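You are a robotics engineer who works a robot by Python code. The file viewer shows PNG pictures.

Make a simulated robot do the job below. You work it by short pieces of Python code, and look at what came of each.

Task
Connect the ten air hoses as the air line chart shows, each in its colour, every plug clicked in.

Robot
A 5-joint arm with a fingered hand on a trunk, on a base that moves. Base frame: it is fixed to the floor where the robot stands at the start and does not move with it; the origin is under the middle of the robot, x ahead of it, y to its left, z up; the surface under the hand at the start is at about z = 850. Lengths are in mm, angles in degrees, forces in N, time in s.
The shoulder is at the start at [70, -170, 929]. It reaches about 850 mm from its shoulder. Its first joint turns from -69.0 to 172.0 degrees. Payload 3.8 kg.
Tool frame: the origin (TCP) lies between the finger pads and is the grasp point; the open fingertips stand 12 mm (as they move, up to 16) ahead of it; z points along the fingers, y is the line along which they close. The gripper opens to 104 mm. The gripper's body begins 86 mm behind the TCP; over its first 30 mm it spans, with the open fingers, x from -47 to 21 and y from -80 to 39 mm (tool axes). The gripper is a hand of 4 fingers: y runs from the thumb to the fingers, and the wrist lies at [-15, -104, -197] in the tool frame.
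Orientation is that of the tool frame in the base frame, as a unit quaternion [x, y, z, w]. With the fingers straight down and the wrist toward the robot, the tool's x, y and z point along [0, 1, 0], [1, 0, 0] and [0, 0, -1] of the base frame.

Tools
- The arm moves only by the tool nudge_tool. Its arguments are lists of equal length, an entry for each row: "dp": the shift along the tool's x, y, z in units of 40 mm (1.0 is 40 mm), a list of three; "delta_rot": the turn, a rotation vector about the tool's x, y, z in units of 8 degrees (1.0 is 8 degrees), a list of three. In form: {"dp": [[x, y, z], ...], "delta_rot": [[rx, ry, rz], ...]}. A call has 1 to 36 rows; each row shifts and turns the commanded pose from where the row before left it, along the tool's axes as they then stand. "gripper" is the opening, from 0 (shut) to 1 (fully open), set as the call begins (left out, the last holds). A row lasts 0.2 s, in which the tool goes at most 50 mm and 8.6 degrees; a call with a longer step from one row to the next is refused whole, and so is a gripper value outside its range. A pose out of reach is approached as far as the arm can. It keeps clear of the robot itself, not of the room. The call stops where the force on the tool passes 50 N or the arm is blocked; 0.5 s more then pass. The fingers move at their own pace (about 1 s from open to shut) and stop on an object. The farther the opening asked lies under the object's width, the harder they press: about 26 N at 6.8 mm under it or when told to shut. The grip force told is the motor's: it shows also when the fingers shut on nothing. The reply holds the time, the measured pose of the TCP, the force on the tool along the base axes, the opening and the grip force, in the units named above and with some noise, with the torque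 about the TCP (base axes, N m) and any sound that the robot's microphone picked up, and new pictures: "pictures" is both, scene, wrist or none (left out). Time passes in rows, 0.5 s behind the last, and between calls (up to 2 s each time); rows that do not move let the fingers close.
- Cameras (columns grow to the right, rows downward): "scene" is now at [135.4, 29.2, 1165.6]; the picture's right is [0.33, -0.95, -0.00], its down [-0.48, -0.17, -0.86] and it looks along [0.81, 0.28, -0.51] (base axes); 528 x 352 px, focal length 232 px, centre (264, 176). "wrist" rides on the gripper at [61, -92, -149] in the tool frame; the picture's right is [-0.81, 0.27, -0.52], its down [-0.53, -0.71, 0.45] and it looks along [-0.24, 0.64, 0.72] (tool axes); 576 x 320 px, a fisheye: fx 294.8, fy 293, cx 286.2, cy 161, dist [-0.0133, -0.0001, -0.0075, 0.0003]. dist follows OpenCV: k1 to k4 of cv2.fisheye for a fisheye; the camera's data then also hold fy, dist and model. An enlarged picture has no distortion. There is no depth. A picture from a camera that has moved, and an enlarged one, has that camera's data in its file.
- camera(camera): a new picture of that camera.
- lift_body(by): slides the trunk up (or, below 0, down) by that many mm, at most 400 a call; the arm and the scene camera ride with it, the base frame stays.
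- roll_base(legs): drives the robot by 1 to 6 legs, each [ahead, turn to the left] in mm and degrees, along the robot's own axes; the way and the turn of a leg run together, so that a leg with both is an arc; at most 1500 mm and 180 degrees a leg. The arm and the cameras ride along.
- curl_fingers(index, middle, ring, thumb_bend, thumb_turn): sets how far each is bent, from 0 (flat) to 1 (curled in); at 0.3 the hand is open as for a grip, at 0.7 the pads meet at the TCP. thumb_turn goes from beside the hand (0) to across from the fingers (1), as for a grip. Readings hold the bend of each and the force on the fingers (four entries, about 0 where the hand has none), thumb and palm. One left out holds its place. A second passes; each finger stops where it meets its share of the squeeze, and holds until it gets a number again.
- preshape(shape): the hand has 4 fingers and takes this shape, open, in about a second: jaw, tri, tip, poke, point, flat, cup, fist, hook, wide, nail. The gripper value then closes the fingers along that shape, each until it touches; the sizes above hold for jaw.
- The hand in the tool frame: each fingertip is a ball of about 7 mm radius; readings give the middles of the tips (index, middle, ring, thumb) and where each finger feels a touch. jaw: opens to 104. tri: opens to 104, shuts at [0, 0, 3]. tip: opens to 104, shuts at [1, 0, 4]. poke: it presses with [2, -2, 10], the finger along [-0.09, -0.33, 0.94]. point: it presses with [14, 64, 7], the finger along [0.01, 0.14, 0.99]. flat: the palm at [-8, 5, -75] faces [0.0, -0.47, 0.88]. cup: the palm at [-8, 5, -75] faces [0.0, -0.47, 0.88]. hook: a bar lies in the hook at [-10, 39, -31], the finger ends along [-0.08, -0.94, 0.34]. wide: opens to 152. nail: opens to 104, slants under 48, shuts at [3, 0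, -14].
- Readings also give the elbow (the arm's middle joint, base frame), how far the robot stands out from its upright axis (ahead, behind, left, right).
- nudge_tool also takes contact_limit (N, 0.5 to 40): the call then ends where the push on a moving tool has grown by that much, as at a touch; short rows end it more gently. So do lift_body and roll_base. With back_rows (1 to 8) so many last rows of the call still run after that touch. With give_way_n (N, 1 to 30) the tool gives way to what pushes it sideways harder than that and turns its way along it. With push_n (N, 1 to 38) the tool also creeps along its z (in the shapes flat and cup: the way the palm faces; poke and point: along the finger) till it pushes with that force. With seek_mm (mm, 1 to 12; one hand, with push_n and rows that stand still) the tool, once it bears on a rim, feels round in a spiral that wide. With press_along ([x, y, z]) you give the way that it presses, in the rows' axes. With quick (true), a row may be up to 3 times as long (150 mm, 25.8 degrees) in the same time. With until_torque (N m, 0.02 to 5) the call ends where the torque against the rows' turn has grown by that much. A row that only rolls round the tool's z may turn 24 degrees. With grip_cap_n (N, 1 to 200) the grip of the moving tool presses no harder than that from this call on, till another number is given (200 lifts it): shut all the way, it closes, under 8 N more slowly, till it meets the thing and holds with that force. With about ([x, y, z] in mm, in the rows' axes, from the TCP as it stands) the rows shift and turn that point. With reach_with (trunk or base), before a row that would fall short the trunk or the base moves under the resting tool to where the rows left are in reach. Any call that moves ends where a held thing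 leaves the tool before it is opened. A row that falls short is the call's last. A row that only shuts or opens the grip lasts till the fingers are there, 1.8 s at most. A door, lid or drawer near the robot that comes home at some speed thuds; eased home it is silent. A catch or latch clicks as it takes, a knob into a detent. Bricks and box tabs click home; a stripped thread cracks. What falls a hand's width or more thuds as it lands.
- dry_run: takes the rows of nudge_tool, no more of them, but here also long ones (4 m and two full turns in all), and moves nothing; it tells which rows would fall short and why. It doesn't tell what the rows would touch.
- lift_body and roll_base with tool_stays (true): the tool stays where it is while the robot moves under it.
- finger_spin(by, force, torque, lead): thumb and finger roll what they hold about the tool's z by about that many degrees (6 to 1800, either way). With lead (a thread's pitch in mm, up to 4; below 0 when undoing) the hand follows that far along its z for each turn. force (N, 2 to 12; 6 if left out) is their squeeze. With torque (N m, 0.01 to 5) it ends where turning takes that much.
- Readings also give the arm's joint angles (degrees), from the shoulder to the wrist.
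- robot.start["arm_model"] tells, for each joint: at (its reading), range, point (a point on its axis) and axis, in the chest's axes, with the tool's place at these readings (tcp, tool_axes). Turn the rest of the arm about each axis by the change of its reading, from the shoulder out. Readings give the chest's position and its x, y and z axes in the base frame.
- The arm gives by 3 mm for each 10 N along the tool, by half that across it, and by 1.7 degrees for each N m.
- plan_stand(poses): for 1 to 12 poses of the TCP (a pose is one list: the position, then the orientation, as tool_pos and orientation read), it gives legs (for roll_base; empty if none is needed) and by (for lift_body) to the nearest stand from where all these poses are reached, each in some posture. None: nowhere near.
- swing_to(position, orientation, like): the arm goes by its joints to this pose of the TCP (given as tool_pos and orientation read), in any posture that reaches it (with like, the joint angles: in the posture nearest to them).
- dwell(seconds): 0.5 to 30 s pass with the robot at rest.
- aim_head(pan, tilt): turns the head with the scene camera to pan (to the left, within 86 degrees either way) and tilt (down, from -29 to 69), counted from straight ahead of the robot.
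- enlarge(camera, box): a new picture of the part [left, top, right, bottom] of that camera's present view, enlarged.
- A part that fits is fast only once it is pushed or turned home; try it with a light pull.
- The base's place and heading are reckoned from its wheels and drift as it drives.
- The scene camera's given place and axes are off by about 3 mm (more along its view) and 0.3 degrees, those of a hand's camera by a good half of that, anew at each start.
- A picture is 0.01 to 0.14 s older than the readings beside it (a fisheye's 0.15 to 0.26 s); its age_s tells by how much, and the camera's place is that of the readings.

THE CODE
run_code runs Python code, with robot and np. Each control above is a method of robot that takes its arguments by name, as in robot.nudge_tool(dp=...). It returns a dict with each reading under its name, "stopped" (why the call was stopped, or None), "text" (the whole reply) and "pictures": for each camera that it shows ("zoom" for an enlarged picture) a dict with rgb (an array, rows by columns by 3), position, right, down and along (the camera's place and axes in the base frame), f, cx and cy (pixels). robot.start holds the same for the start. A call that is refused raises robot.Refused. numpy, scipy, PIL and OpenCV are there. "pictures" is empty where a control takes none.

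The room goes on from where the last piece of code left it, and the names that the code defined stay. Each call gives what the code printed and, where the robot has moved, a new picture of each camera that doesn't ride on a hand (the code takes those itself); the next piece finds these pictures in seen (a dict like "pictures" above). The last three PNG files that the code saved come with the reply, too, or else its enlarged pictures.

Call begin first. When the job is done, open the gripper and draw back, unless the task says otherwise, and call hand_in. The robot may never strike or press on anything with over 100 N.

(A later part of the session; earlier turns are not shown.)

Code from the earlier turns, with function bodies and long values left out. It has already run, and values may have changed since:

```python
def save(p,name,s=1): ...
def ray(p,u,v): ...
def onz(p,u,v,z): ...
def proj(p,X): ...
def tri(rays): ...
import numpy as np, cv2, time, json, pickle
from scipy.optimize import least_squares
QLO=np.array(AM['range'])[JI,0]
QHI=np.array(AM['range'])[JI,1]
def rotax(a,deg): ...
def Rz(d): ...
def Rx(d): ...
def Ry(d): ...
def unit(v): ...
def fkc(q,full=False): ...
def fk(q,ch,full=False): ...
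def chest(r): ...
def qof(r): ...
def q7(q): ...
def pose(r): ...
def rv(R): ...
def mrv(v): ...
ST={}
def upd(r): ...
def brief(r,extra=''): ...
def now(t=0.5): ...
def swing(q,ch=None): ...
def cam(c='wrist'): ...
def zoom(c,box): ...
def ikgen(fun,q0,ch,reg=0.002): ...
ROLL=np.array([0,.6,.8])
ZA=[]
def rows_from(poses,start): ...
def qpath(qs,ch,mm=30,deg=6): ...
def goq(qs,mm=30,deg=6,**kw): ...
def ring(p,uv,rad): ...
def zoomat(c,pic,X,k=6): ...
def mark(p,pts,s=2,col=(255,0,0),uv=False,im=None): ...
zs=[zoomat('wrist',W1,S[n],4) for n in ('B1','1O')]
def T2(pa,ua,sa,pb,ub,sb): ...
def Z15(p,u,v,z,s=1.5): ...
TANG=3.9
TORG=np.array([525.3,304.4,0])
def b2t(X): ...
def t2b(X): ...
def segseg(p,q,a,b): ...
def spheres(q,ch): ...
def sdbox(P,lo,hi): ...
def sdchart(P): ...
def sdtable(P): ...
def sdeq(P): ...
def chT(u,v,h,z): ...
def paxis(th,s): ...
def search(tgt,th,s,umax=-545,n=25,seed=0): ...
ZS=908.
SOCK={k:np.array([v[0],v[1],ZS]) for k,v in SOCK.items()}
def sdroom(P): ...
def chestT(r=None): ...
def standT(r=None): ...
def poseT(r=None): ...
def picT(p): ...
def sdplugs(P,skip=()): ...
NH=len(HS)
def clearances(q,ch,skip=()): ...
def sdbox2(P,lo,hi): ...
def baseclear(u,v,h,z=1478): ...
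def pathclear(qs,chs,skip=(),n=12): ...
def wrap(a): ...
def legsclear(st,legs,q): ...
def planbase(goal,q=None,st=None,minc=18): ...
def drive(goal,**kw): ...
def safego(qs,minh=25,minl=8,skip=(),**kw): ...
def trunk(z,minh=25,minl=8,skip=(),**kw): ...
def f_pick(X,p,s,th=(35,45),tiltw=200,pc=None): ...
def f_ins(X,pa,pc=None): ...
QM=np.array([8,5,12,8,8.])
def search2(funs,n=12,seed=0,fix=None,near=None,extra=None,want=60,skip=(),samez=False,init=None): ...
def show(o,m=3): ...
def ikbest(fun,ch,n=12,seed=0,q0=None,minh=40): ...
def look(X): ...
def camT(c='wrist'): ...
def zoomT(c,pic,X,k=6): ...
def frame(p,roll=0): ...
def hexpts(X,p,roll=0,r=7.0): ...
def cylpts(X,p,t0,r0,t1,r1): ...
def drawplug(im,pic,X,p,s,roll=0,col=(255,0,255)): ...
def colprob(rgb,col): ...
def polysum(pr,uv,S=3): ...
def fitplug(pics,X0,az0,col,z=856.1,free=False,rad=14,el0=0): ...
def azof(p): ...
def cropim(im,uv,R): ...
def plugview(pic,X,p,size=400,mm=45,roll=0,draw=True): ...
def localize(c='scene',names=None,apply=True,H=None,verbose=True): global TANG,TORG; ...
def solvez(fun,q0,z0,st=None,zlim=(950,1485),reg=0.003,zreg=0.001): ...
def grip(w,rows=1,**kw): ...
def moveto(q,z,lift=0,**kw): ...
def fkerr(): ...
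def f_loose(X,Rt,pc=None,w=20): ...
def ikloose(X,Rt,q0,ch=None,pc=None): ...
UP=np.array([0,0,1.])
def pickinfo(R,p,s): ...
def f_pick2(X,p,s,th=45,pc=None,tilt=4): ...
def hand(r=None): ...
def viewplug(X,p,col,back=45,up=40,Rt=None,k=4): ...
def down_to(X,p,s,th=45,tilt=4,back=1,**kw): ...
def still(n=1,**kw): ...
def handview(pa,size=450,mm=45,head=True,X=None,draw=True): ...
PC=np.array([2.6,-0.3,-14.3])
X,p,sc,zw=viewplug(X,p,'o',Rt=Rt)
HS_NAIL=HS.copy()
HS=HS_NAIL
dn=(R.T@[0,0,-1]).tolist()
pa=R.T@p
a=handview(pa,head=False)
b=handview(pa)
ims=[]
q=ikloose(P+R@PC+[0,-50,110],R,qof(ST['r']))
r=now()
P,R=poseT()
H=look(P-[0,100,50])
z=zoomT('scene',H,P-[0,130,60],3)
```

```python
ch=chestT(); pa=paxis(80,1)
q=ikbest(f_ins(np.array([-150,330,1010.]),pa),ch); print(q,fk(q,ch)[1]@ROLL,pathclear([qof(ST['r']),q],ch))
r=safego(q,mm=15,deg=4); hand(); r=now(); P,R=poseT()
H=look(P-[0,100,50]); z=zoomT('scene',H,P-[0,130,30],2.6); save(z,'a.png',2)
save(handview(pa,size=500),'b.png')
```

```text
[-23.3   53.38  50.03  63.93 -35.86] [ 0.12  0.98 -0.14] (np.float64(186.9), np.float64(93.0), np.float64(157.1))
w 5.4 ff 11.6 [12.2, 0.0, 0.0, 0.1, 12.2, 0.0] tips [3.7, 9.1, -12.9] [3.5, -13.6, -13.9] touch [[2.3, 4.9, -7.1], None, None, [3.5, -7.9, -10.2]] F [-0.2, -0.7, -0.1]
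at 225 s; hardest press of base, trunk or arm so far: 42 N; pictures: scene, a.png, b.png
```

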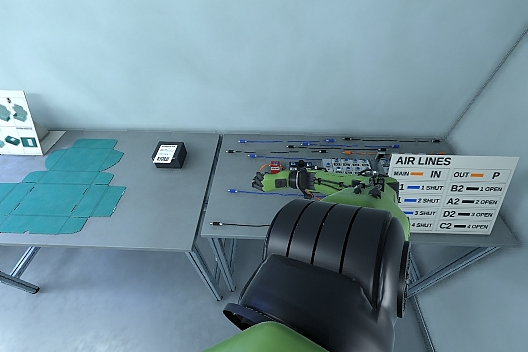

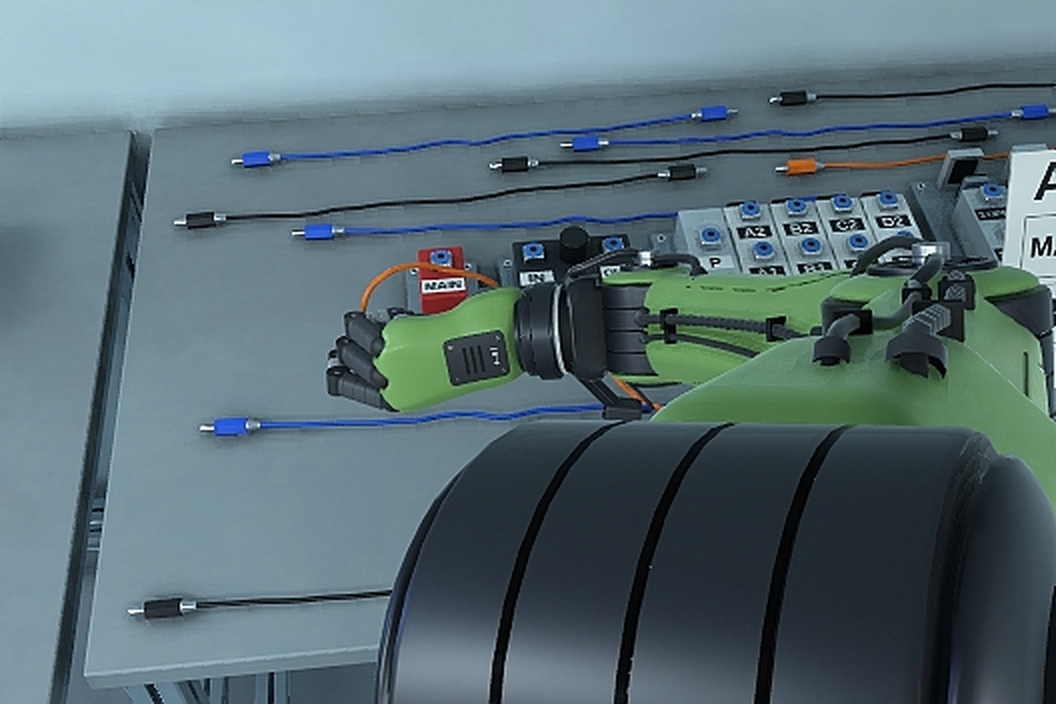

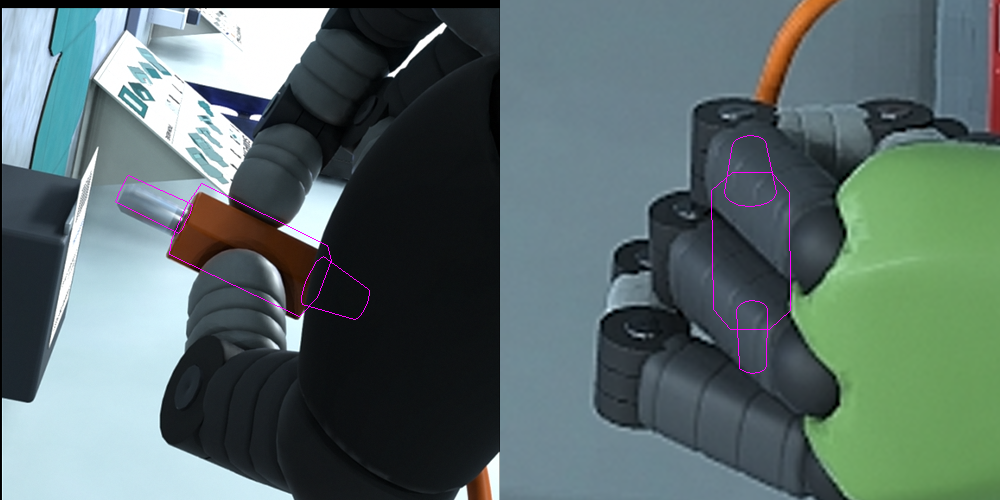

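```python
ch=chestT(); Xd=np.array([-205,462,856.])
q1,e=ikgen(f_pick2(Xd+[0,-30,90],p,1,th=72,tilt=0),[-10,34,80,-31,91],ch); q2,e=ikgen(f_pick2(Xd+[0,0,16],p,1,th=72,tilt=0),q1,ch); print(q1,q2,pickinfo(fk(q2,ch)[1],p,1))
r=safego([q1,q2],mm=15,deg=4,minl=3); hand()
r=upd(robot.lift_body(by=-16,contact_limit=2)); hand()
r=grip(24,4); hand(); r=upd(robot.lift_body(by=40))
r=safego([[-10,34,100,-30,91],[20,10,100,-40,0]],mm=35)
H=look([-200,100,860]); localize(H=H); save(zoomT('scene',H,[-200,200,860],2.2),'a.png',2)
```

```text
[-15.66  40.51  92.93 -48.62  90.39] [ -4.18  30.28  72.77 -38.7   77.01] {'th': 72.6, 'yaw': -0.8, 'tilt': 0.7}
w 5.7 ff 11.8 [12.8, 0.1, 0.0, 0.0, 12.9, 0.1] tips [3.4, 10.4, -13.2] [2.9, -13.5, -15.8] touch [[0.9, 5.0, -9.2], None, None, [3.3, -7.2, -8.6]] F [0.1, -0.1, 0.4] 
w 5.4 ff 13.3 [14.1, 0.0, 0.0, 0.0, 14.3, 0.0] tips [2.4, 9.0, -13.1] [2.9, -13.5, -15.8] touch [[3.7, 4.6, -9.3], None, None, [4.2, -7.9, -10.4]] F [0.1, -0.8, 2.2] the force on the tool changed by as much as was asked; the commanded pose is now the measured one
w 24.8 ff 0.0 [0.0, 0.0, 0.0, 0.0, 0.1, 0.1] tips [2.1, 19.7, -13.9] [2.7, -19.5, -15.7] touch None F [0.11, -0.08, 0.19] 
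localize ['MAIN', 'IN', 'OUT', 'P', 'A1', 'B1', 'C1', 'D1', 'A2', 'B2', 'C2', 'D2', '1O'] rot 0.00 shift [0.54 0.25] res [0.1 0.9 0.4 0.4 0.2 0.2 0.3 0.4 0.2 0.1 0.3 0.4 1.3]
at 244 s; hardest press of base, trunk or arm so far: 42 N; pictures: scene, a.png
```

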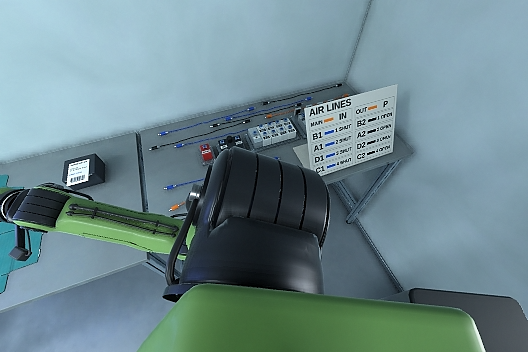

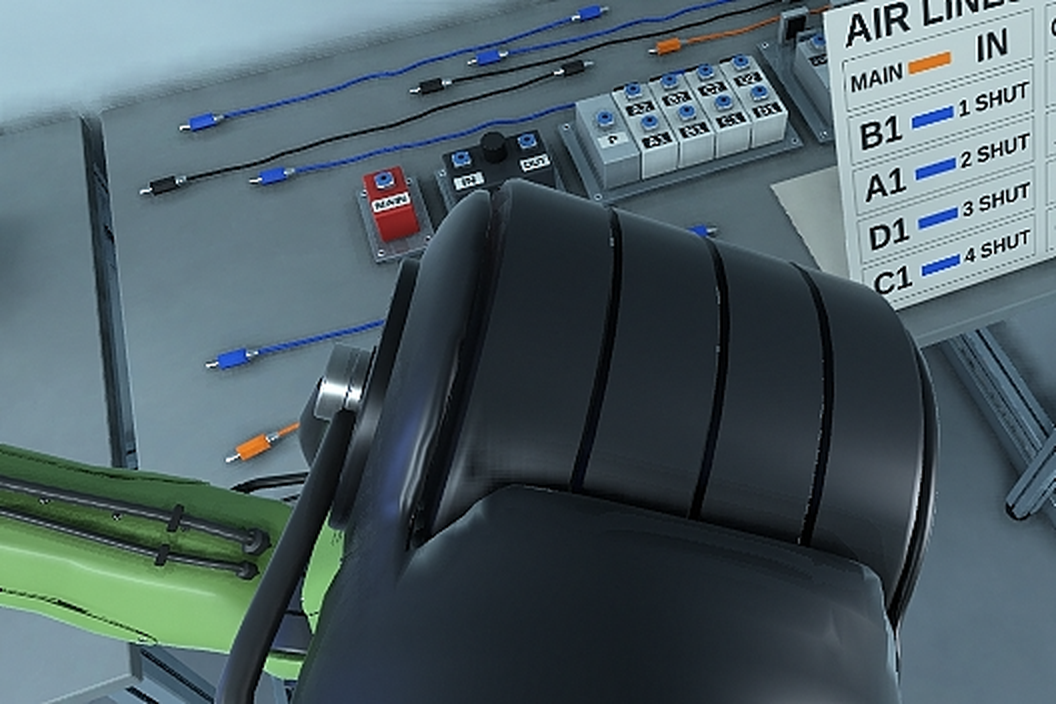

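```python
lib15=r'''
def losclear(q,ch,X):
    c,C=ch; o=c+C@[110,0,215]; Cs,r=spheres(q,ch); Cs=np.vstack([Cs[NH-4:],c+C@[60,-140,20]]); r=np.r_[r[NH-4:],95]
    d=X-o; L=np.linalg.norm(d); d=d/L; t=np.clip((Cs-o)@d,0,L); m=(np.linalg.norm(Cs-o-np.outer(t,d),axis=1)-r).min()
    ts=np.linspace(0.3,0.95,14)[:,None]; m=min(m,sdchart(o+(X-o)*ts).min())
    v=C.T@d; m=min(m,(80+np.degrees(np.arctan2(v[2],np.hypot(v[0],v[1]))))*3)
    return m
def search3(funs,n=8,seed=0,fix=None,near=None,want=60,skip=(),samez=False,init=None,hl=(-110,110),los=0.03,nearw=0.002,zmax=1440,extra=None):
    rng=np.random.default_rng(seed); k=len(funs); out=[]
    lo=np.r_[-1000,-310,hl[0],np.tile(np.r_[QLO+QM,950],k)]; hi=np.r_[-230,1000,hl[1],np.tile(np.r_[QHI-QM,zmax],k)]
    def parts(x):
        b=x[:3] if fix is None else np.array(fix[:3],float); E=[];Cc=[];Lw=[];B=[];X=[];V=[]
        for i,fn in enumerate(funs):
            y=x[3+6*i:9+6*i]; z=x[8] if samez else y[5]; ch=chT(*b,z); P,R=fk(y[:5],ch); E.append(fn(P,R))
            a,l=clearances(y[:5],ch,skip); Cc.append(a); Lw.append(l[2:]); B.append(baseclear(*b,z))
            if los: V.append(losclear(y[:5],ch,P+R@PC))
            if extra: X.append(np.atleast_1d(extra(i,y[:5],P,R)))
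        return np.concatenate(E),np.concatenate(Cc),np.array(Lw),np.concatenate(B),(np.concatenate(X) if X else np.zeros(0)),np.array(V)
    wl=np.r_[np.full(NH-2,5.),np.full(16,70.)]
    def f(x):
        E,Cc,Lw,B,X,V=parts(x)
        o=[E,0.08*np.maximum(0,want-Cc),0.08*np.maximum(0,wl-Lw).ravel(),0.2*np.maximum(0,45-B),X,los*np.maximum(0,25-V)]
        for i in range(k):
            y=x[3+6*i:9+6*i]; o.append([0.04*max(0,40-y[2]),0.02*max(0,abs(y[3])-85),0.02*max(0,y[1]-65),0.02*max(0,y[2]-110),0.05*max(0,-5-y[1])])
        if near is not None: o.append(nearw*(x[:3]-near[:3])*[1,1,4])
        return np.concatenate(o)
    for i in range(n):
        x0=np.r_[rng.uniform([-700,-240,max(hl[0],-60)],[-400,500,min(hl[1],70)]),np.concatenate([rng.uniform([0,-15,20,-100,-150,1150],[70,60,100,60,150,zmax-5]) for j in range(k)])]
        if near is not None and i%2==0: x0[:3]=np.clip(near[:3],lo[:3]+1,hi[:3]-1)
        if init is not None and i==0: x0=np.clip(np.array(init,float),lo+.01,hi-.01)
        s_=least_squares(f,x0,bounds=(lo,hi),x_scale=np.r_[8,8,1,np.tile([1,1,1,1,1,8],k)],max_nfev=45,ftol=1e-4)
        E,Cc,Lw,B,X,V=parts(s_.x); x=s_.x.copy()
        if fix is not None: x[:3]=fix[:3]
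        if samez: x[8::6]=x[8]
        if np.linalg.norm(E)<4: out.append(dict(cost=round(s_.cost,2),hard=round(Cc.min()),low=round(Lw[:,:NH-2].min()),base=f'{B.min():.0f} los={V.round()} e={np.linalg.norm(E):.1f}',x=x))
    out.sort(key=lambda a:a['cost']); return out
'''
open('lib15.py','w').write(lib15); exec(lib15)
t0=time.time()
o=search3([f_pick(np.array([-197,0,859]),[0,-1,0],-1,(36,40)),f_ins(SOCK['MAIN']+[0,0,18],paxis(38,-1))],n=12,hl=(-60,30)); show(o,6); print(time.time()-t0)
```

```text
c=1.86 hard=106 low=6 base=45 los=[-37.  11.] e=0.0 stand=[-753.  676.   -7.] | q=[39, 33, 36, -25, -34, 1262] az=-46 | q=[61, 12, 43, -54, 60, 1153] az=-22
c=1.96 hard=106 low=6 base=66 los=[-37.   6.] e=0.3 stand=[-776.  549.    1.] | q=[22, 42, 86, -65, -17, 1142] az=-46 | q=[50, 11, 48, -48, 61, 1236] az=-13
c=1.97 hard=106 low=6 base=45 los=[-39.   9.] e=0.0 stand=[-754.  659.   -4.] | q=[32, 36, 48, -31, -27, 1256] az=-46 | q=[56, 14, 47, -53, 62, 1179] az=-22
c=2.01 hard=106 low=6 base=90 los=[-33.  -9.] e=0.0 stand=[-782.  441.   21.] | q=[-15, 63, 98, -70, 28, 1216] az=-46 | q=[39, 28, 77, -72, 80, 1169] az=-15
c=2.02 hard=106 low=6 base=45 los=[-37.  -0.] e=0.1 stand=[-754.  669.    2.] | q=[30, 40, 34, -20, -22, 1296] az=-46 | q=[50, 21, 47, -49, 70, 1229] az=-25
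c=2.16 hard=106 low=6 base=45 los=[-36.  -7.] e=0.1 stand=[-754.  658.   11.] | q=[14, 49, 41, -21, -4, 1307] az=-46 | q=[42, 28, 35, -33, 79, 1334] az=-26
19.89848518371582
at 244 s; hardest press of base, trunk or arm so far: 42 N; pictures: none, as the robot has not moved
```

```python
r=safego([[10,25,120,-30,0]],mm=35)
r=drive([-776,530,1]); H=look([0,100,900]); save(H,'a.png',2); print(standT())
```

```text
base plan ([[0.0, 19.0], [272.7, 0.0], [0.0, -82.0]], 67, 286)
stand [-777.4  534.5    2.1 1481.7] None
[-777.67  533.98    2.15 1481.7 ]
at 253 s; hardest press of base, trunk or arm so far: 42 N; pictures: scene, a.png
```

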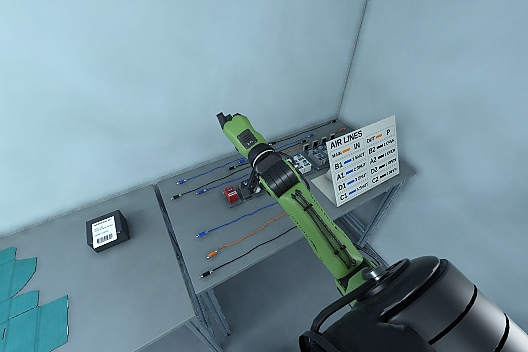

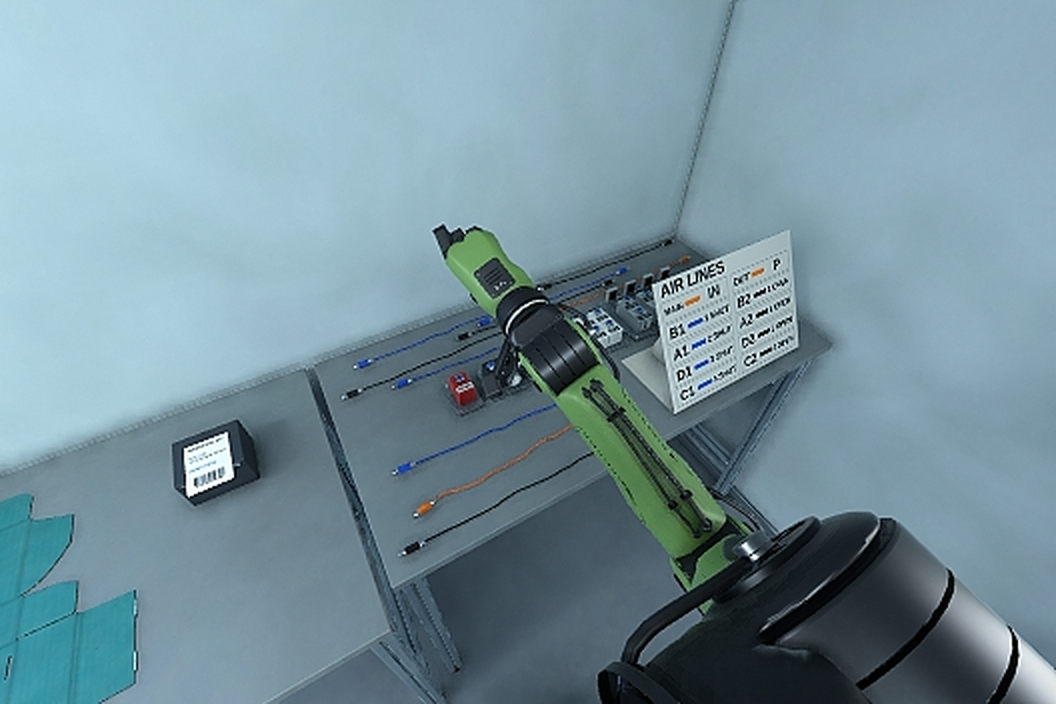

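```python
PARK=np.array([-35,25,130,10,0.])
r=safego(PARK,mm=40); H=look([0,100,900]); localize(H=H); localize(); print(standT())
H=camT('scene'); z=zoomT('scene',H,[-200,10,857]); X,p,sc=fitplug(z,[-200,5,856],-90,'o',rad=24); print(X,azof(p),sc)
save(z,'a.png',1.5)
o=search3([f_pick(X+3*UP,p,-1,(36,40))],n=5,fix=standT(),los=0); show(o)
```

```text
localize ['B1', 'B2', 'C2', 'D2'] rot 1.01 shift [ 15.97 -23.29] res [0.4 0.3 0.3 0.4]
localize ['A2', 'A1', 'B1', 'C1', 'D1', 'B2', 'C2', 'D2', '2S', '2O', '3O'] rot 0.42 shift [ 0.28 -0.1 ] res [29.1 21.4  0.2  0.   0.1  0.1  0.1  0.2 20.6 20.4 20.4]
[-776.16  490.54    3.58 1481.4 ]
[-189.23   -4.59  856.1 ] -91.25214299596153 -41.830244544461564
c=0.93 hard=104 low=6 base=73 los=[] e=0.5 stand=[-776.  491.    4.] | q=[28, 43, 98, -84, -19, 1057] az=-47
c=0.93 hard=104 low=6 base=73 los=[] e=0.5 stand=[-776.  491.    4.] | q=[28, 43, 98, -84, -19, 1057] az=-47
c=0.93 hard=104 low=6 base=73 los=[] e=0.5 stand=[-776.  491.    4.] | q=[28, 43, 98, -84, -19, 1057] az=-47
at 256 s; hardest press of base, trunk or arm so far: 42 N; pictures: scene, a.png
```

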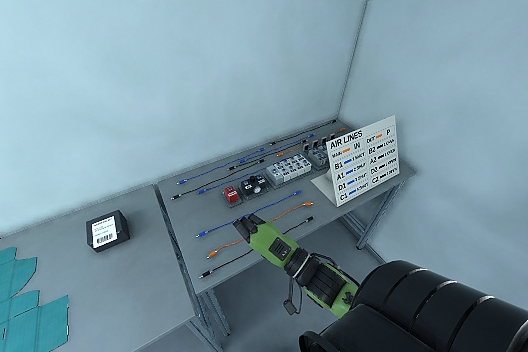

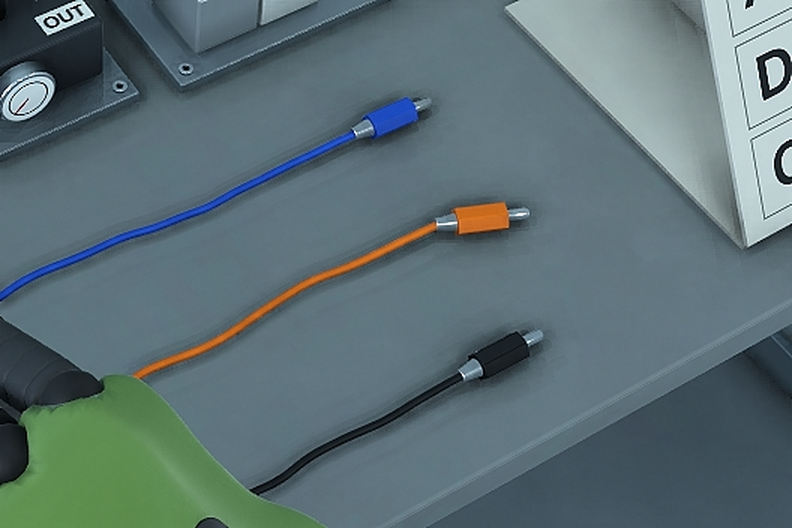

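```python
def picT0(p):
    p=dict(p); p['position']=(np.array(p['position'])-[525.3,304.4,0])@Rz(3.9)
    for k in ('right','down','along'): p[k]=Rz(-3.9)@np.array(p[k])
    return p
lib16=r'''
def ortho(pic,u0,u1,v0,v1,z,res=0.5):
    """picture of the plane z seen from the robot's side: rows from u1 down to u0, columns from v1 to v0"""
    U=np.arange(u1,u0,-res); V=np.arange(v1,v0,-res); UU,VV=np.meshgrid(U,V,indexing='ij')
    uv=proj(pic,np.stack([UU.ravel(),VV.ravel(),np.full(UU.size,float(z))],1)).astype(np.float32).reshape(len(U),len(V),2)
    H_,W_=pic['rgb'].shape[:2]; ok=(uv[...,0]>1)&(uv[...,0]<W_-2)&(uv[...,1]>1)&(uv[...,1]<H_-2)
    return cv2.remap(pic['rgb'],uv[...,0],uv[...,1],cv2.INTER_CUBIC),ok
'''
open('lib16.py','w').write(lib16); exec(lib16)
RA=[picT0(z) for z in ZA]; RW=[picT0(z) for z in zs]
for zz in (894,896,898,900,902):
    a,_=ortho(RA[1],10,44,-150,60,zz); b,_=ortho(RW[0],10,44,-150,60,zz)
    g=lambda x: cv2.cvtColor(x,cv2.COLOR_RGB2GRAY).astype(np.float32)
    m=cv2.matchTemplate(g(a)[:,80:],g(b)[14:-14,100:-20],cv2.TM_CCOEFF_NORMED); print(zz,m.max(),np.array(np.unravel_index(m.argmax(),m.shape))-[14,20])
for n in ('A2','B2','C2','D2'):
    b1=ring(RA[1],proj(RA[1],SOCK[n]),12.5); b2=ring(RW[0],proj(RW[0],SOCK[n]),13); print(n,onz(RA[1],*b1[:2],ZS)-SOCK[n],onz(RW[0],*b2[:2],ZS)-SOCK[n])
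ims=[ortho(RA[0],-45,80,20,330,898)[0],ortho(RW[0],-45,80,-160,150,898)[0],ortho(RW[1],-45,80,-440,-130,898)[0],ortho(RA[2],-45,80,-450,-140,898)[0]]
save(np.vstack([np.hstack(ims[:2]),np.hstack(ims[2:])]),'a.png')
```

```text
894 0.928692 [-7  5]
896 0.9468867 [-4  4]
898 0.9533067 [-1  3]
900 0.9497975 [2 2]
902 0.9357162 [5 1]
A2 [-0.23 -0.75  0.  ] [-0.6   1.02  0.  ]
B2 [-0.37 -0.77  0.  ] [-0.87  0.92  0.  ]
C2 [-0.49 -0.76  0.  ] [-1.14  0.85  0.  ]
D2 [-0.58 -0.78 -0.  ] [-1.38  0.77  0.  ]
at 256 s; hardest press of base, trunk or arm so far: 42 N; pictures: a.png
```

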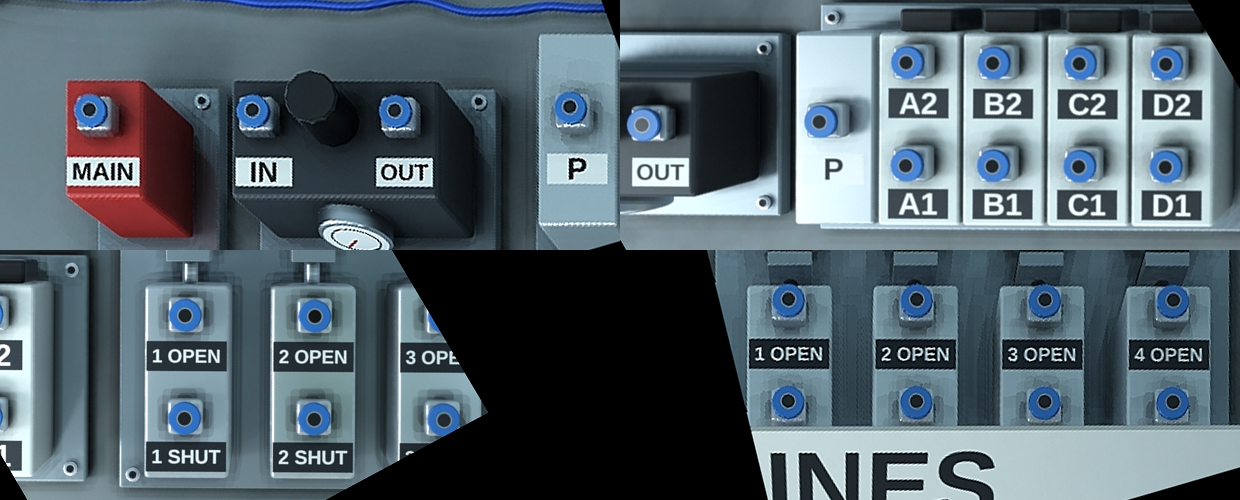

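```python
ZL=898.; TPL={}
def cuttpl(pic,n):
    s=SOCK[n]; uv=proj(pic,s); sc=np.linalg.norm(proj(pic,s+pic['right'])-uv); b=ring(pic,uv,8*sc); d=onz(pic,*b[:2],ZS)-s
    hw=22 if n[0] in '1234' else 19
    a,ok=ortho(pic,s[0]-31.5+d[0],s[0]-12.5+d[0]-1e-6,s[1]-hw+d[1]+1e-6,s[1]+hw+d[1],ZL)
    assert ok.all(); TPL[n]=(cv2.cvtColor(a,cv2.COLOR_RGB2GRAY).astype(np.float32),np.array([s[0]-12.5,s[1]+hw]))
for n in ('MAIN','IN','OUT'): cuttpl(RA[0],n)
for n in ('P','A1','B1','C1','D1','A2','B2','C2','D2'): cuttpl(RW[0],n)
for n in ('1O','1S','2O','2S'): cuttpl(RW[1],n)
for n in ('3O','4O'): cuttpl(RA[2],n)
lib17=r'''
def loc(c='scene',apply=True,rng=70,H=None,verbose=True,cens=None):
    global TANG,TORG
    H=H or camT(c); maps={}; hh,ww=H['rgb'].shape[:2]; N=int(rng*2)
    for cen in cens or ([10,215,900],[10,-50,900],[10,-315,900]):
        cen=np.array(cen,float); u,v=proj(H,cen)
        if not(0<u<ww and 0<v<hh) or (cen-H['position'])@H['along']<50: continue
        D=np.linalg.norm(H['position']-cen); z=zoomT(c,H,cen,float(np.clip(D/130,2,6)) if c=='scene' else float(np.clip(D/130,1.5,6)))
        for n,(t,o) in TPL.items():
            if abs(o[1]-cen[1])>200: continue
            a,ok=ortho(z,o[0]-t.shape[0]/2-rng,o[0]+rng,o[1]-t.shape[1]/2-rng,o[1]+rng,ZL)
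            g=cv2.cvtColor(a,cv2.COLOR_RGB2GRAY).astype(np.float32)+np.random.rand(*ok.shape).astype(np.float32)
            m=cv2.matchTemplate(g,cv2.GaussianBlur(t,(0,0),1.0),cv2.TM_CCOEFF_NORMED)[:2*N,:2*N]
            okm=cv2.matchTemplate(ok.astype(np.float32),np.ones_like(t),cv2.TM_CCORR)[:2*N,:2*N]>t.size-1
            m=np.where(okm,m,0); maps[n]=np.maximum(maps[n],m) if n in maps else m
    best=None; v0=np.mean([TPL[n][1][1] for n in maps])
    for an in np.arange(-4,4.1,0.5):
        tot=np.zeros((2*N,2*N),np.float32)
        for n,m in maps.items():
            sh=np.radians(an)*(TPL[n][1][1]-v0)*2
            tot+=cv2.warpAffine(np.maximum(m-0.5,0).astype(np.float32)**2,np.float32([[1,0,0],[0,1,sh]]),(2*N,2*N))
        if best is None or tot.max()>best[0]: best=(tot.max(),an,np.unravel_index(tot.argmax(),tot.shape))
    A=[];B=[];nm=[];sc=[]
    for n,m in maps.items():
        i0=int(best[2][0]-np.radians(best[1])*(TPL[n][1][1]-v0)*2); j0=best[2][1]
        if not(7<i0<2*N-8 and 7<j0<2*N-8): continue
        w=m[i0-6:i0+7,j0-6:j0+7]; i,j=np.unravel_index(w.argmax(),w.shape)
        if w.max()<0.72 or not(0<i<12 and 0<j<12): continue
        di=(w[i-1,j]-w[i+1,j])/(2*(w[i-1,j]-2*w[i,j]+w[i+1,j])); dj=(w[i,j-1]-w[i,j+1])/(2*(w[i,j-1]-2*w[i,j]+w[i,j+1]))
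        cpt=TPL[n][1]-np.array(TPL[n][0].shape)/4
        A.append(cpt+[rng-(i0-6+i+di)/2,rng-(j0-6+j+dj)/2]); B.append(cpt); nm.append(n); sc.append(w.max())
    if len(A)<3: print('loc: too few',nm); return None
    A=np.array(A);B=np.array(B); keep=np.ones(len(A),bool)
    for it in range(3):
        a=A[keep]-A[keep].mean(0); b=B[keep]-B[keep].mean(0); an=np.degrees(np.arctan2((a[:,0]*b[:,1]-a[:,1]*b[:,0]).sum(),(a*b).sum()+1000))
        R2=Rz(an)[:2,:2]; t=B[keep].mean(0)-R2@A[keep].mean(0); e=np.linalg.norm(A@R2.T+t-B,axis=1); keep=e<max(1.2,2.5*np.median(e))
    if verbose: print(f'loc n={keep.sum()}/{len(A)} score={np.mean(sc):.2f} rot={an:.2f} shift={(B-A)[keep].mean(0)} res={e[keep].max():.1f}',' '.join(nm))
    if apply: TANG=TANG-an; TORG=TORG-Rz(TANG)@np.r_[t,0]
    return an,t
'''
open('lib17.py','w').write(lib17); exec(lib17)
loc(); loc(); print(standT())
H=camT('scene'); z=zoomT('scene',H,[-200,10,857]); X,p,sc=fitplug(z,[-200,20,856],-105,'o',rad=24); print(X,azof(p),sc)
save(np.hstack([np.vstack([np.pad(TPL[n][0],((0,2),(0,92-TPL[n][0].shape[1]))) for n in list(TPL)[i:i+6]]) for i in (0,6,12)]).astype(np.uint8),'a.png')
```

```text
loc n=13/14 score=0.92 rot=-0.04 shift=[ 0.17 41.96] res=1.1 MAIN IN OUT P A1 A2 B1 C1 D1 B2 C2 D2 1O 1S
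loc n=13/14 score=0.92 rot=-0.00 shift=[-0.    0.01] res=1.1 MAIN IN OUT P A1 A2 B1 C1 D1 B2 C2 D2 1O 1S
[-775.57  533.12    3.53 1481.4 ]
[-197.66   -2.29  856.1 ] -113.16760169538651 162.8359284404672
at 256 s; hardest press of base, trunk or arm so far: 42 N; pictures: a.png
```

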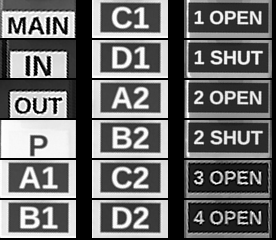

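```python
z=zoomT('scene',H,[-120,0,857]); X,p,sc=fitplug(z,[-118,-3,856],-90,'b',rad=14); print(X,azof(p),sc); assert sc>110
o=search3([f_pick(X+3*UP,p,-1,(36,42))],n=6,fix=standT(),los=0); show(o)
st=standT()
for zt in (1100,1200,1300):
    ch=chT(*st[:3],zt); q,e=ikgen(f_pick2(X+3*UP,p,-1,th=38,tilt=0),[28,43,60,-50,-19],ch); print(zt,q,e,pickinfo(fk(q,ch)[1],p,-1),[c.min() for c in clearances(q,ch)])
```

```text
[-120.87   -2.35  856.1 ] -93.84601643580267 146.94727464830297
1100 [ 39.41  37.53  70.72 -66.19 -24.53] 0.5853827326681774 {'th': 44.7, 'yaw': -3.5, 'tilt': 0.1} [np.float64(135.44206996108923), np.float64(1.7190227596689054)]
1200 [ 35.13  34.77  59.39 -52.08 -21.1 ] 0.8217096692083465 {'th': 47.8, 'yaw': -4.5, 'tilt': -0.1} [np.float64(131.7706936060661), np.float64(1.649384239652977)]
1300 [ 39.25  30.87  34.59 -31.12 -22.54] 1.1148486887769278 {'th': 51.3, 'yaw': -6.1, 'tilt': -0.1} [np.float64(124.6860987823643), np.float64(1.6338158052033576)]
at 256 s; hardest press of base, trunk or arm so far: 42 N; pictures: 288_zoom.png
```

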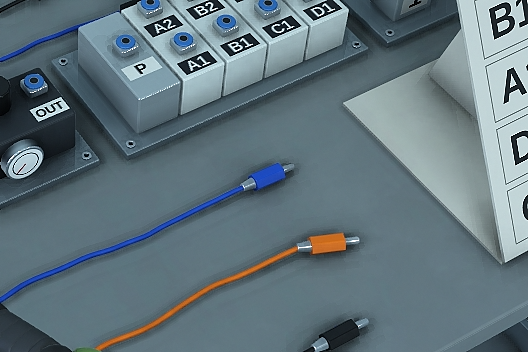

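```python
lib18=r'''
def legstand(st,t1,d,t2):
    h=st[2]+t1; return np.array([st[0]+d*np.cos(np.radians(h)),st[1]+d*np.sin(np.radians(h)),h+t2])
def adjust(funs,inits,st=None,want=50,skip=(),zmax=1440,samez=False,wt=0.01,wd=0.002,starts=((0,0,0),(-25,80,25),(25,80,-25),(-25,-80,25),(25,-80,-25)),extra=None):
    st=standT() if st is None else st; k=len(funs); out=[]
    lo=np.r_[-100,-700,-100,np.tile(np.r_[QLO+QM,950],k)]; hi=np.r_[100,700,100,np.tile(np.r_[QHI-QM,zmax],k)]
    wl=np.r_[np.full(NH-2,1.),np.full(16,70.)]
    def parts(x):
        b=legstand(st,*x[:3]); E=[];Cc=[];Lw=[];B=[];X=[]
        for i,fn in enumerate(funs):
            y=x[3+6*i:9+6*i]; z=x[8] if samez else y[5]; ch=chT(*b,z); P,R=fk(y[:5],ch); E.append(fn(P,R))
            a,l=clearances(y[:5],ch,skip); Cc.append(a); Lw.append(l[2:]); B.append(baseclear(*b,z))
            if extra: X.append(np.atleast_1d(extra(i,y[:5],P,R)))
        B.append(baseclear(st[0],st[1],st[2]+x[0])); B.append(baseclear(b[0],b[1],st[2]+x[0]))
        return b,np.concatenate(E),np.concatenate(Cc),np.array(Lw),np.concatenate(B),(np.concatenate(X) if X else np.zeros(0))
    def f(x):
        b,E,Cc,Lw,B,X=parts(x)
        o=[E,0.08*np.maximum(0,want-Cc),0.08*np.maximum(0,wl-Lw).ravel(),0.2*np.maximum(0,40-B),X,x[:3]*[wt,wd,wt]]
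        for i in range(k):
            y=x[3+6*i:9+6*i]; o.append([0.04*max(0,35-y[2]),0.02*max(0,abs(y[3])-85),0.02*max(0,y[1]-65),0.02*max(0,y[2]-110),0.05*max(0,-5-y[1])])
        return np.concatenate(o)
    for s0 in starts:
        x0=np.clip(np.r_[s0,np.concatenate(inits)].astype(float),lo+.01,hi-.01)
        s_=least_squares(f,x0,bounds=(lo,hi),x_scale=np.r_[1,8,1,np.tile([1,1,1,1,1,8],k)],max_nfev=60,ftol=1e-4)
        b,E,Cc,Lw,B,X=parts(s_.x); x=s_.x.copy(); legs=x[:3].copy(); x[:3]=b
        if samez: x[8::6]=x[8]
        out.append(dict(cost=round(s_.cost,2),hard=round(Cc.min()),low=round(Lw[:,:NH-2].min()),base=f'{B.min():.0f} e={np.linalg.norm(E):.1f} legs={legs.round()}',x=x,legs=legs,e=np.linalg.norm(E)))
    out.sort(key=lambda a:a['cost']); return out
def dolegs(l,**kw):
    L=[[0,float(l[0])],[float(l[1]),0],[0,float(l[2])]]
    if abs(l[1])<4: L=[[0,float(l[0]+l[2])]]
    L=[a for a in L if abs(a[0])>=4 or abs(a[1])>0.4]
    if not L: return ST['r']
    m,ma,e=legsclear(standT(),L,qof(ST['r']))
    if m<12 or ma<25: raise Exception(f'legs not clear {m} {ma}')
    r=upd(robot.roll_base(legs=L,**kw)); print('legs',np.round(L).tolist(),'stand',standT().round(1),r['stopped'] or ''); return r
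def f_pick3(X,p,s,th,tilt=0,k=5):
    g=f_pick2(X,p,s,th,tilt=tilt)
    return lambda P,R: g(P,R)*[1,1,1,k,k,k]
'''
open('lib18.py','w').write(lib18); exec(lib18)
o=adjust([f_pick3(X+3*UP,p,-1,38)],[[35,35,60,-52,-21,1200]]); show(o,5)
```

```text
c=0.0 hard=138 low=6 base=55 e=0.0 legs=[ 5. 12.  5.] stand=[-764.  535.   14.] | q=[18, 53, 76, -65, -4, 1139] az=-50
c=0.0 hard=138 low=6 base=67 e=0.0 legs=[ 5. -3.  8.] stand=[-779.  533.   16.] | q=[18, 54, 72, -62, -3, 1145] az=-50
c=0.0 hard=138 low=6 base=55 e=0.0 legs=[ 5. 12.  5.] stand=[-764.  535.   14.] | q=[18, 53, 76, -65, -4, 1139] az=-50
c=0.0 hard=138 low=6 base=67 e=0.0 legs=[ 4. -6.  8.] stand=[-782.  532.   16.] | q=[21, 54, 73, -64, -5, 1133] az=-50
c=0.0 hard=138 low=6 base=57 e=0.0 legs=[ 6. 10.  4.] stand=[-766.  535.   14.] | q=[19, 53, 76, -64, -4, 1138] az=-50
at 256 s; hardest press of base, trunk or arm so far: 42 N; pictures: none, as the robot has not moved
```

```python
a=o[1]; r=dolegs([0,0,a['x'][2]-standT()[2]]); H=look([0,100,900]); loc(H=H)
st=standT(); zt=a['x'][8]; ch=chT(*st[:3],zt); q,e=ikgen(f_pick2(X+3*UP,p,-1,th=38,tilt=0),a['x'][3:8],ch); print(q,pickinfo(fk(q,ch)[1],p,-1))
r=safego(q,mm=40); r=trunk(zt+100); r=now()
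W=camT(); loc('wrist',apply=False,H=W); zw=zoomT('wrist',W,X,4); X2,p2,sc=fitplug(zw,X,azof(p),'b'); print(X2,azof(p2),sc); 
save(np.hstack([cv2.resize(W['rgb'],(720,400)),plugview(zw,X2,p2)]),'a.png')
```

```text
legs [[0.0, 13.0]] stand [-776.7  532.4   16.4 1480.7] 
loc n=13/14 score=0.92 rot=-0.24 shift=[-2.21 -2.94] res=1.1 MAIN IN OUT P A1 A2 B1 C1 D1 B2 C2 D2 1O 1S
[ 17.9   54.31  73.07 -62.6   -2.48] {'th': 37.9, 'yaw': 0.1, 'tilt': 0.0}
loc n=6/6 score=0.88 rot=0.09 shift=[-3.41  3.76] res=1.7 B1 C1 D1 B2 C2 D2
[-121.72   -0.81  856.1 ] -94.08338206789165 134.53426481838778
at 267 s; hardest press of base, trunk or arm so far: 42 N; pictures: scene, a.png
```

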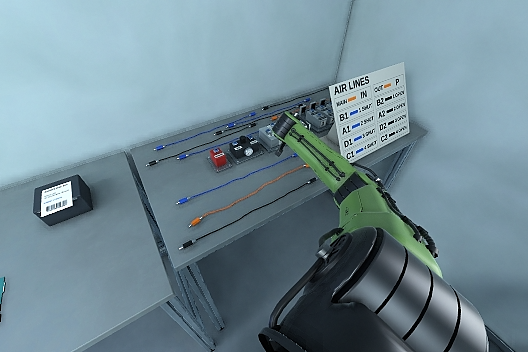

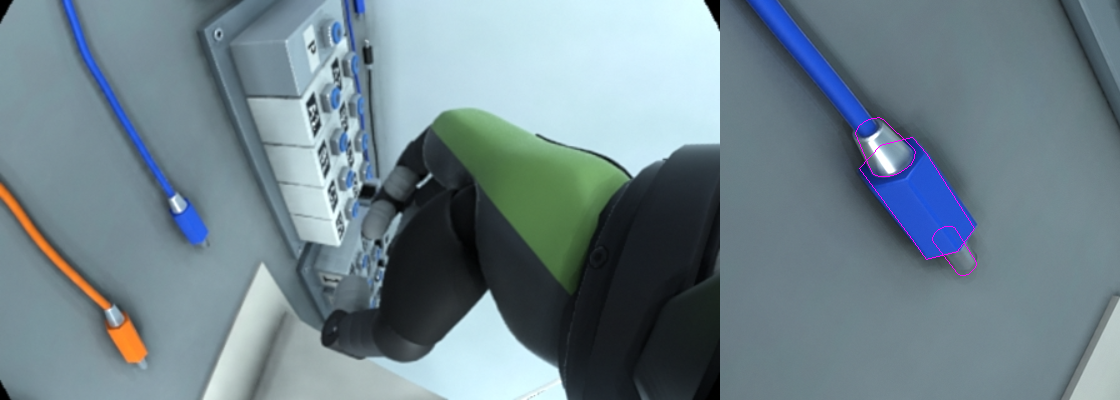

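```python
X,p=X2,p2; r=grip(24,3,grip_cap_n=200); r=trunk(zt+20,minl=2)
down_to(X,p,-1,th=38,tilt=0,back=2); print(standT())
P,R=poseT(); dn=(R.T@[0,0,-1]).tolist(); pa=R.T@p
r=still(8,gripper=0,grip_cap_n=6,push_n=3,press_along=dn); hand(); P,R=poseT(); print(P+R@PC-X,standT())
a=handview(pa,head=False)
r=still(6,gripper=0,grip_cap_n=200,push_n=3,press_along=dn); hand(); P,R=poseT(); print(P+R@PC-X,standT())
b=handview(pa,head=False)
r=upd(robot.lift_body(by=20)); hand(); r=now(1); hand()
c=handview(pa,head=False)
save(np.hstack([a,b,c]),'a.png')
```

```text
above [-1.3   1.09 15.36] {'th': 38.0, 'yaw': -0.2, 'tilt': -0.4}
w 24.0 ff 0.1 [0.1, 0.0, 0.1, 0.1, 0.7, 0.0] tips [2.4, 18.9, -14.5] [2.4, -19.5, -15.6] touch [None, None, None, [7.7, -14.5, -8.5]] F [0.5, -1.0, 0.4] the force on the tool changed by as much as was asked; the commanded pose is now the measured one
down [-0.64  1.95  1.26]
[-776.69  534.35   16.14 1146.8 ]
w 10.4 ff 6.4 [7.3, 0.1, 0.0, 0.0, 6.6, 0.1] tips [3.4, 11.7, -12.8] [3.5, -13.6, -15.0] touch [[2.9, 7.2, -8.5], None, None, [3.4, -8.4, -11.5]] F [-0.12, 0.17, 3.17] 
[0.17 2.7  2.56] [-777.17  534.69   16.14 1146.8 ]
w 8.1 ff 26.2 [24.0, 0.0, 0.1, 0.0, 21.9, 0.0] tips [4.9, 10.8, -12.7] [3.5, -13.6, -15.0] touch [[1.3, 6.3, -8.0], None, None, [1.7, -9.4, -9.7]] F [0.07, 0.34, 3.25] 
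[0.27 2.59 2.96] [-777.07  534.68   16.14 1146.8 ]
w 8.2 ff 11.7 [10.9, 0.0, 0.0, 0.1, 10.7, 0.0] tips [4.9, 11.3, -13.4] [4.8, -13.7, -14.7] touch [[2.5, 5.9, -8.4], None, None, [2.9, -8.8, -10.0]] F [-0.4, 0.3, -0.6] 
w 8.2 ff 11.4 [10.6, 0.1, 0.0, 0.0, 10.3, 0.0] tips [4.9, 11.3, -13.4] [4.8, -13.7, -14.7] touch [[3.6, 6.2, -8.9], None, None, [2.3, -8.3, -9.2]] F [0.08, -0.16, -0.3]
at 278 s; hardest press of base, trunk or arm so far: 42 N; pictures: scene, a.png
```

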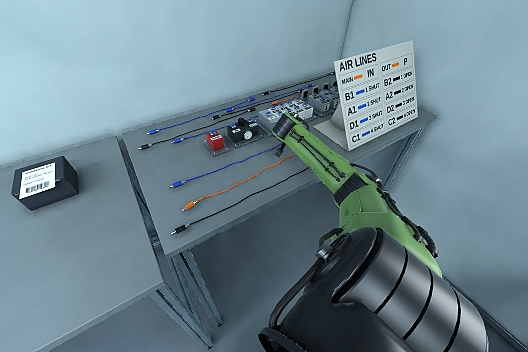

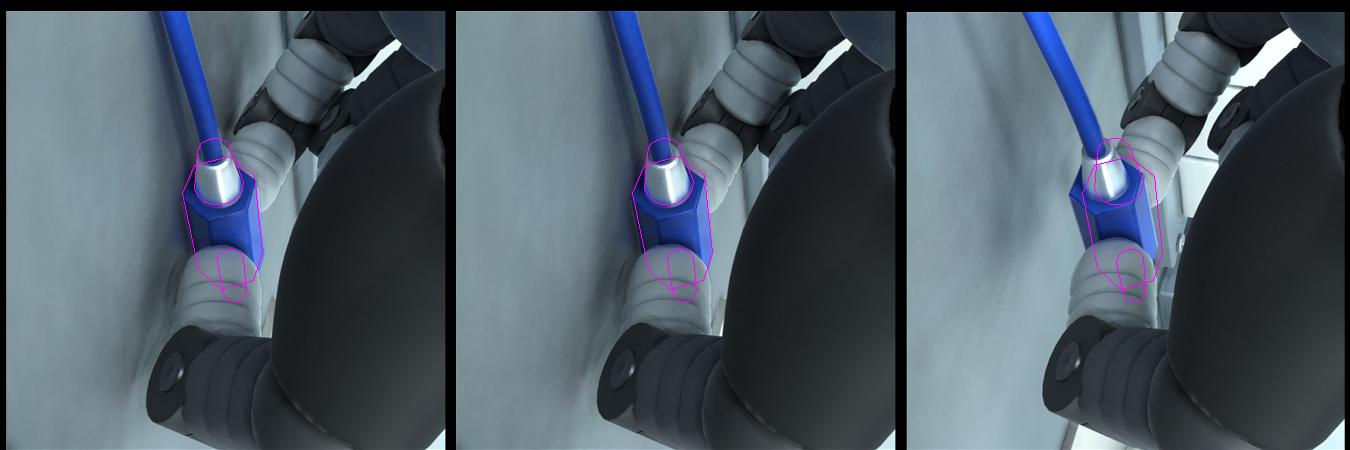

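```python
r=upd(robot.lift_body(by=60)); hand(); a=handview(pa,head=False)
ch=chestT(); print(standT())
q=ikbest(f_ins(np.array([-165,190,930.]),pa),ch); print(q,fk(q,ch)[1]@ROLL,pathclear([qof(ST['r']),q],ch))
qm=(qof(ST['r'])+q)/2; print(fk(qm,ch)[0])
r=safego(q,mm=15,deg=4); hand(); r=now(); P,R=poseT()
b=handview(pa); save(np.hstack([a,b]),'a.png')
save(zoomT('scene',camT('scene'),P+[0,100,0],2.6),'b.png',2)
```

```text
w 8.2 ff 11.2 [10.4, 0.0, 0.0, 0.0, 10.1, 0.0] tips [4.9, 11.3, -13.4] [3.0, -13.8, -14.6] touch [[3.4, 5.9, -8.2], None, None, [3.3, -9.0, -9.5]] F [0.7, 0.0, -0.3] 
[-775.44  533.66   16.14 1229.2 ]
[  3.96  46.98 109.01 -91.14 121.62] [ 0.53 -0.57 -0.63] (np.float64(117.9), np.float64(56.9), np.float64(144.8))
[-130.21  104.4   906.21]
w 6.4 ff 12.2 [9.0, 0.0, 0.1, 0.1, 8.8, 0.0] tips [3.3, 11.1, -13.2] [4.3, -12.9, -14.6] touch [[1.9, 4.4, -7.9], None, None, [2.4, -7.6, -8.3]] F [-1.2, -0.3, -0.5]
at 287 s; hardest press of base, trunk or arm so far: 42 N; pictures: scene, a.png, b.png
```

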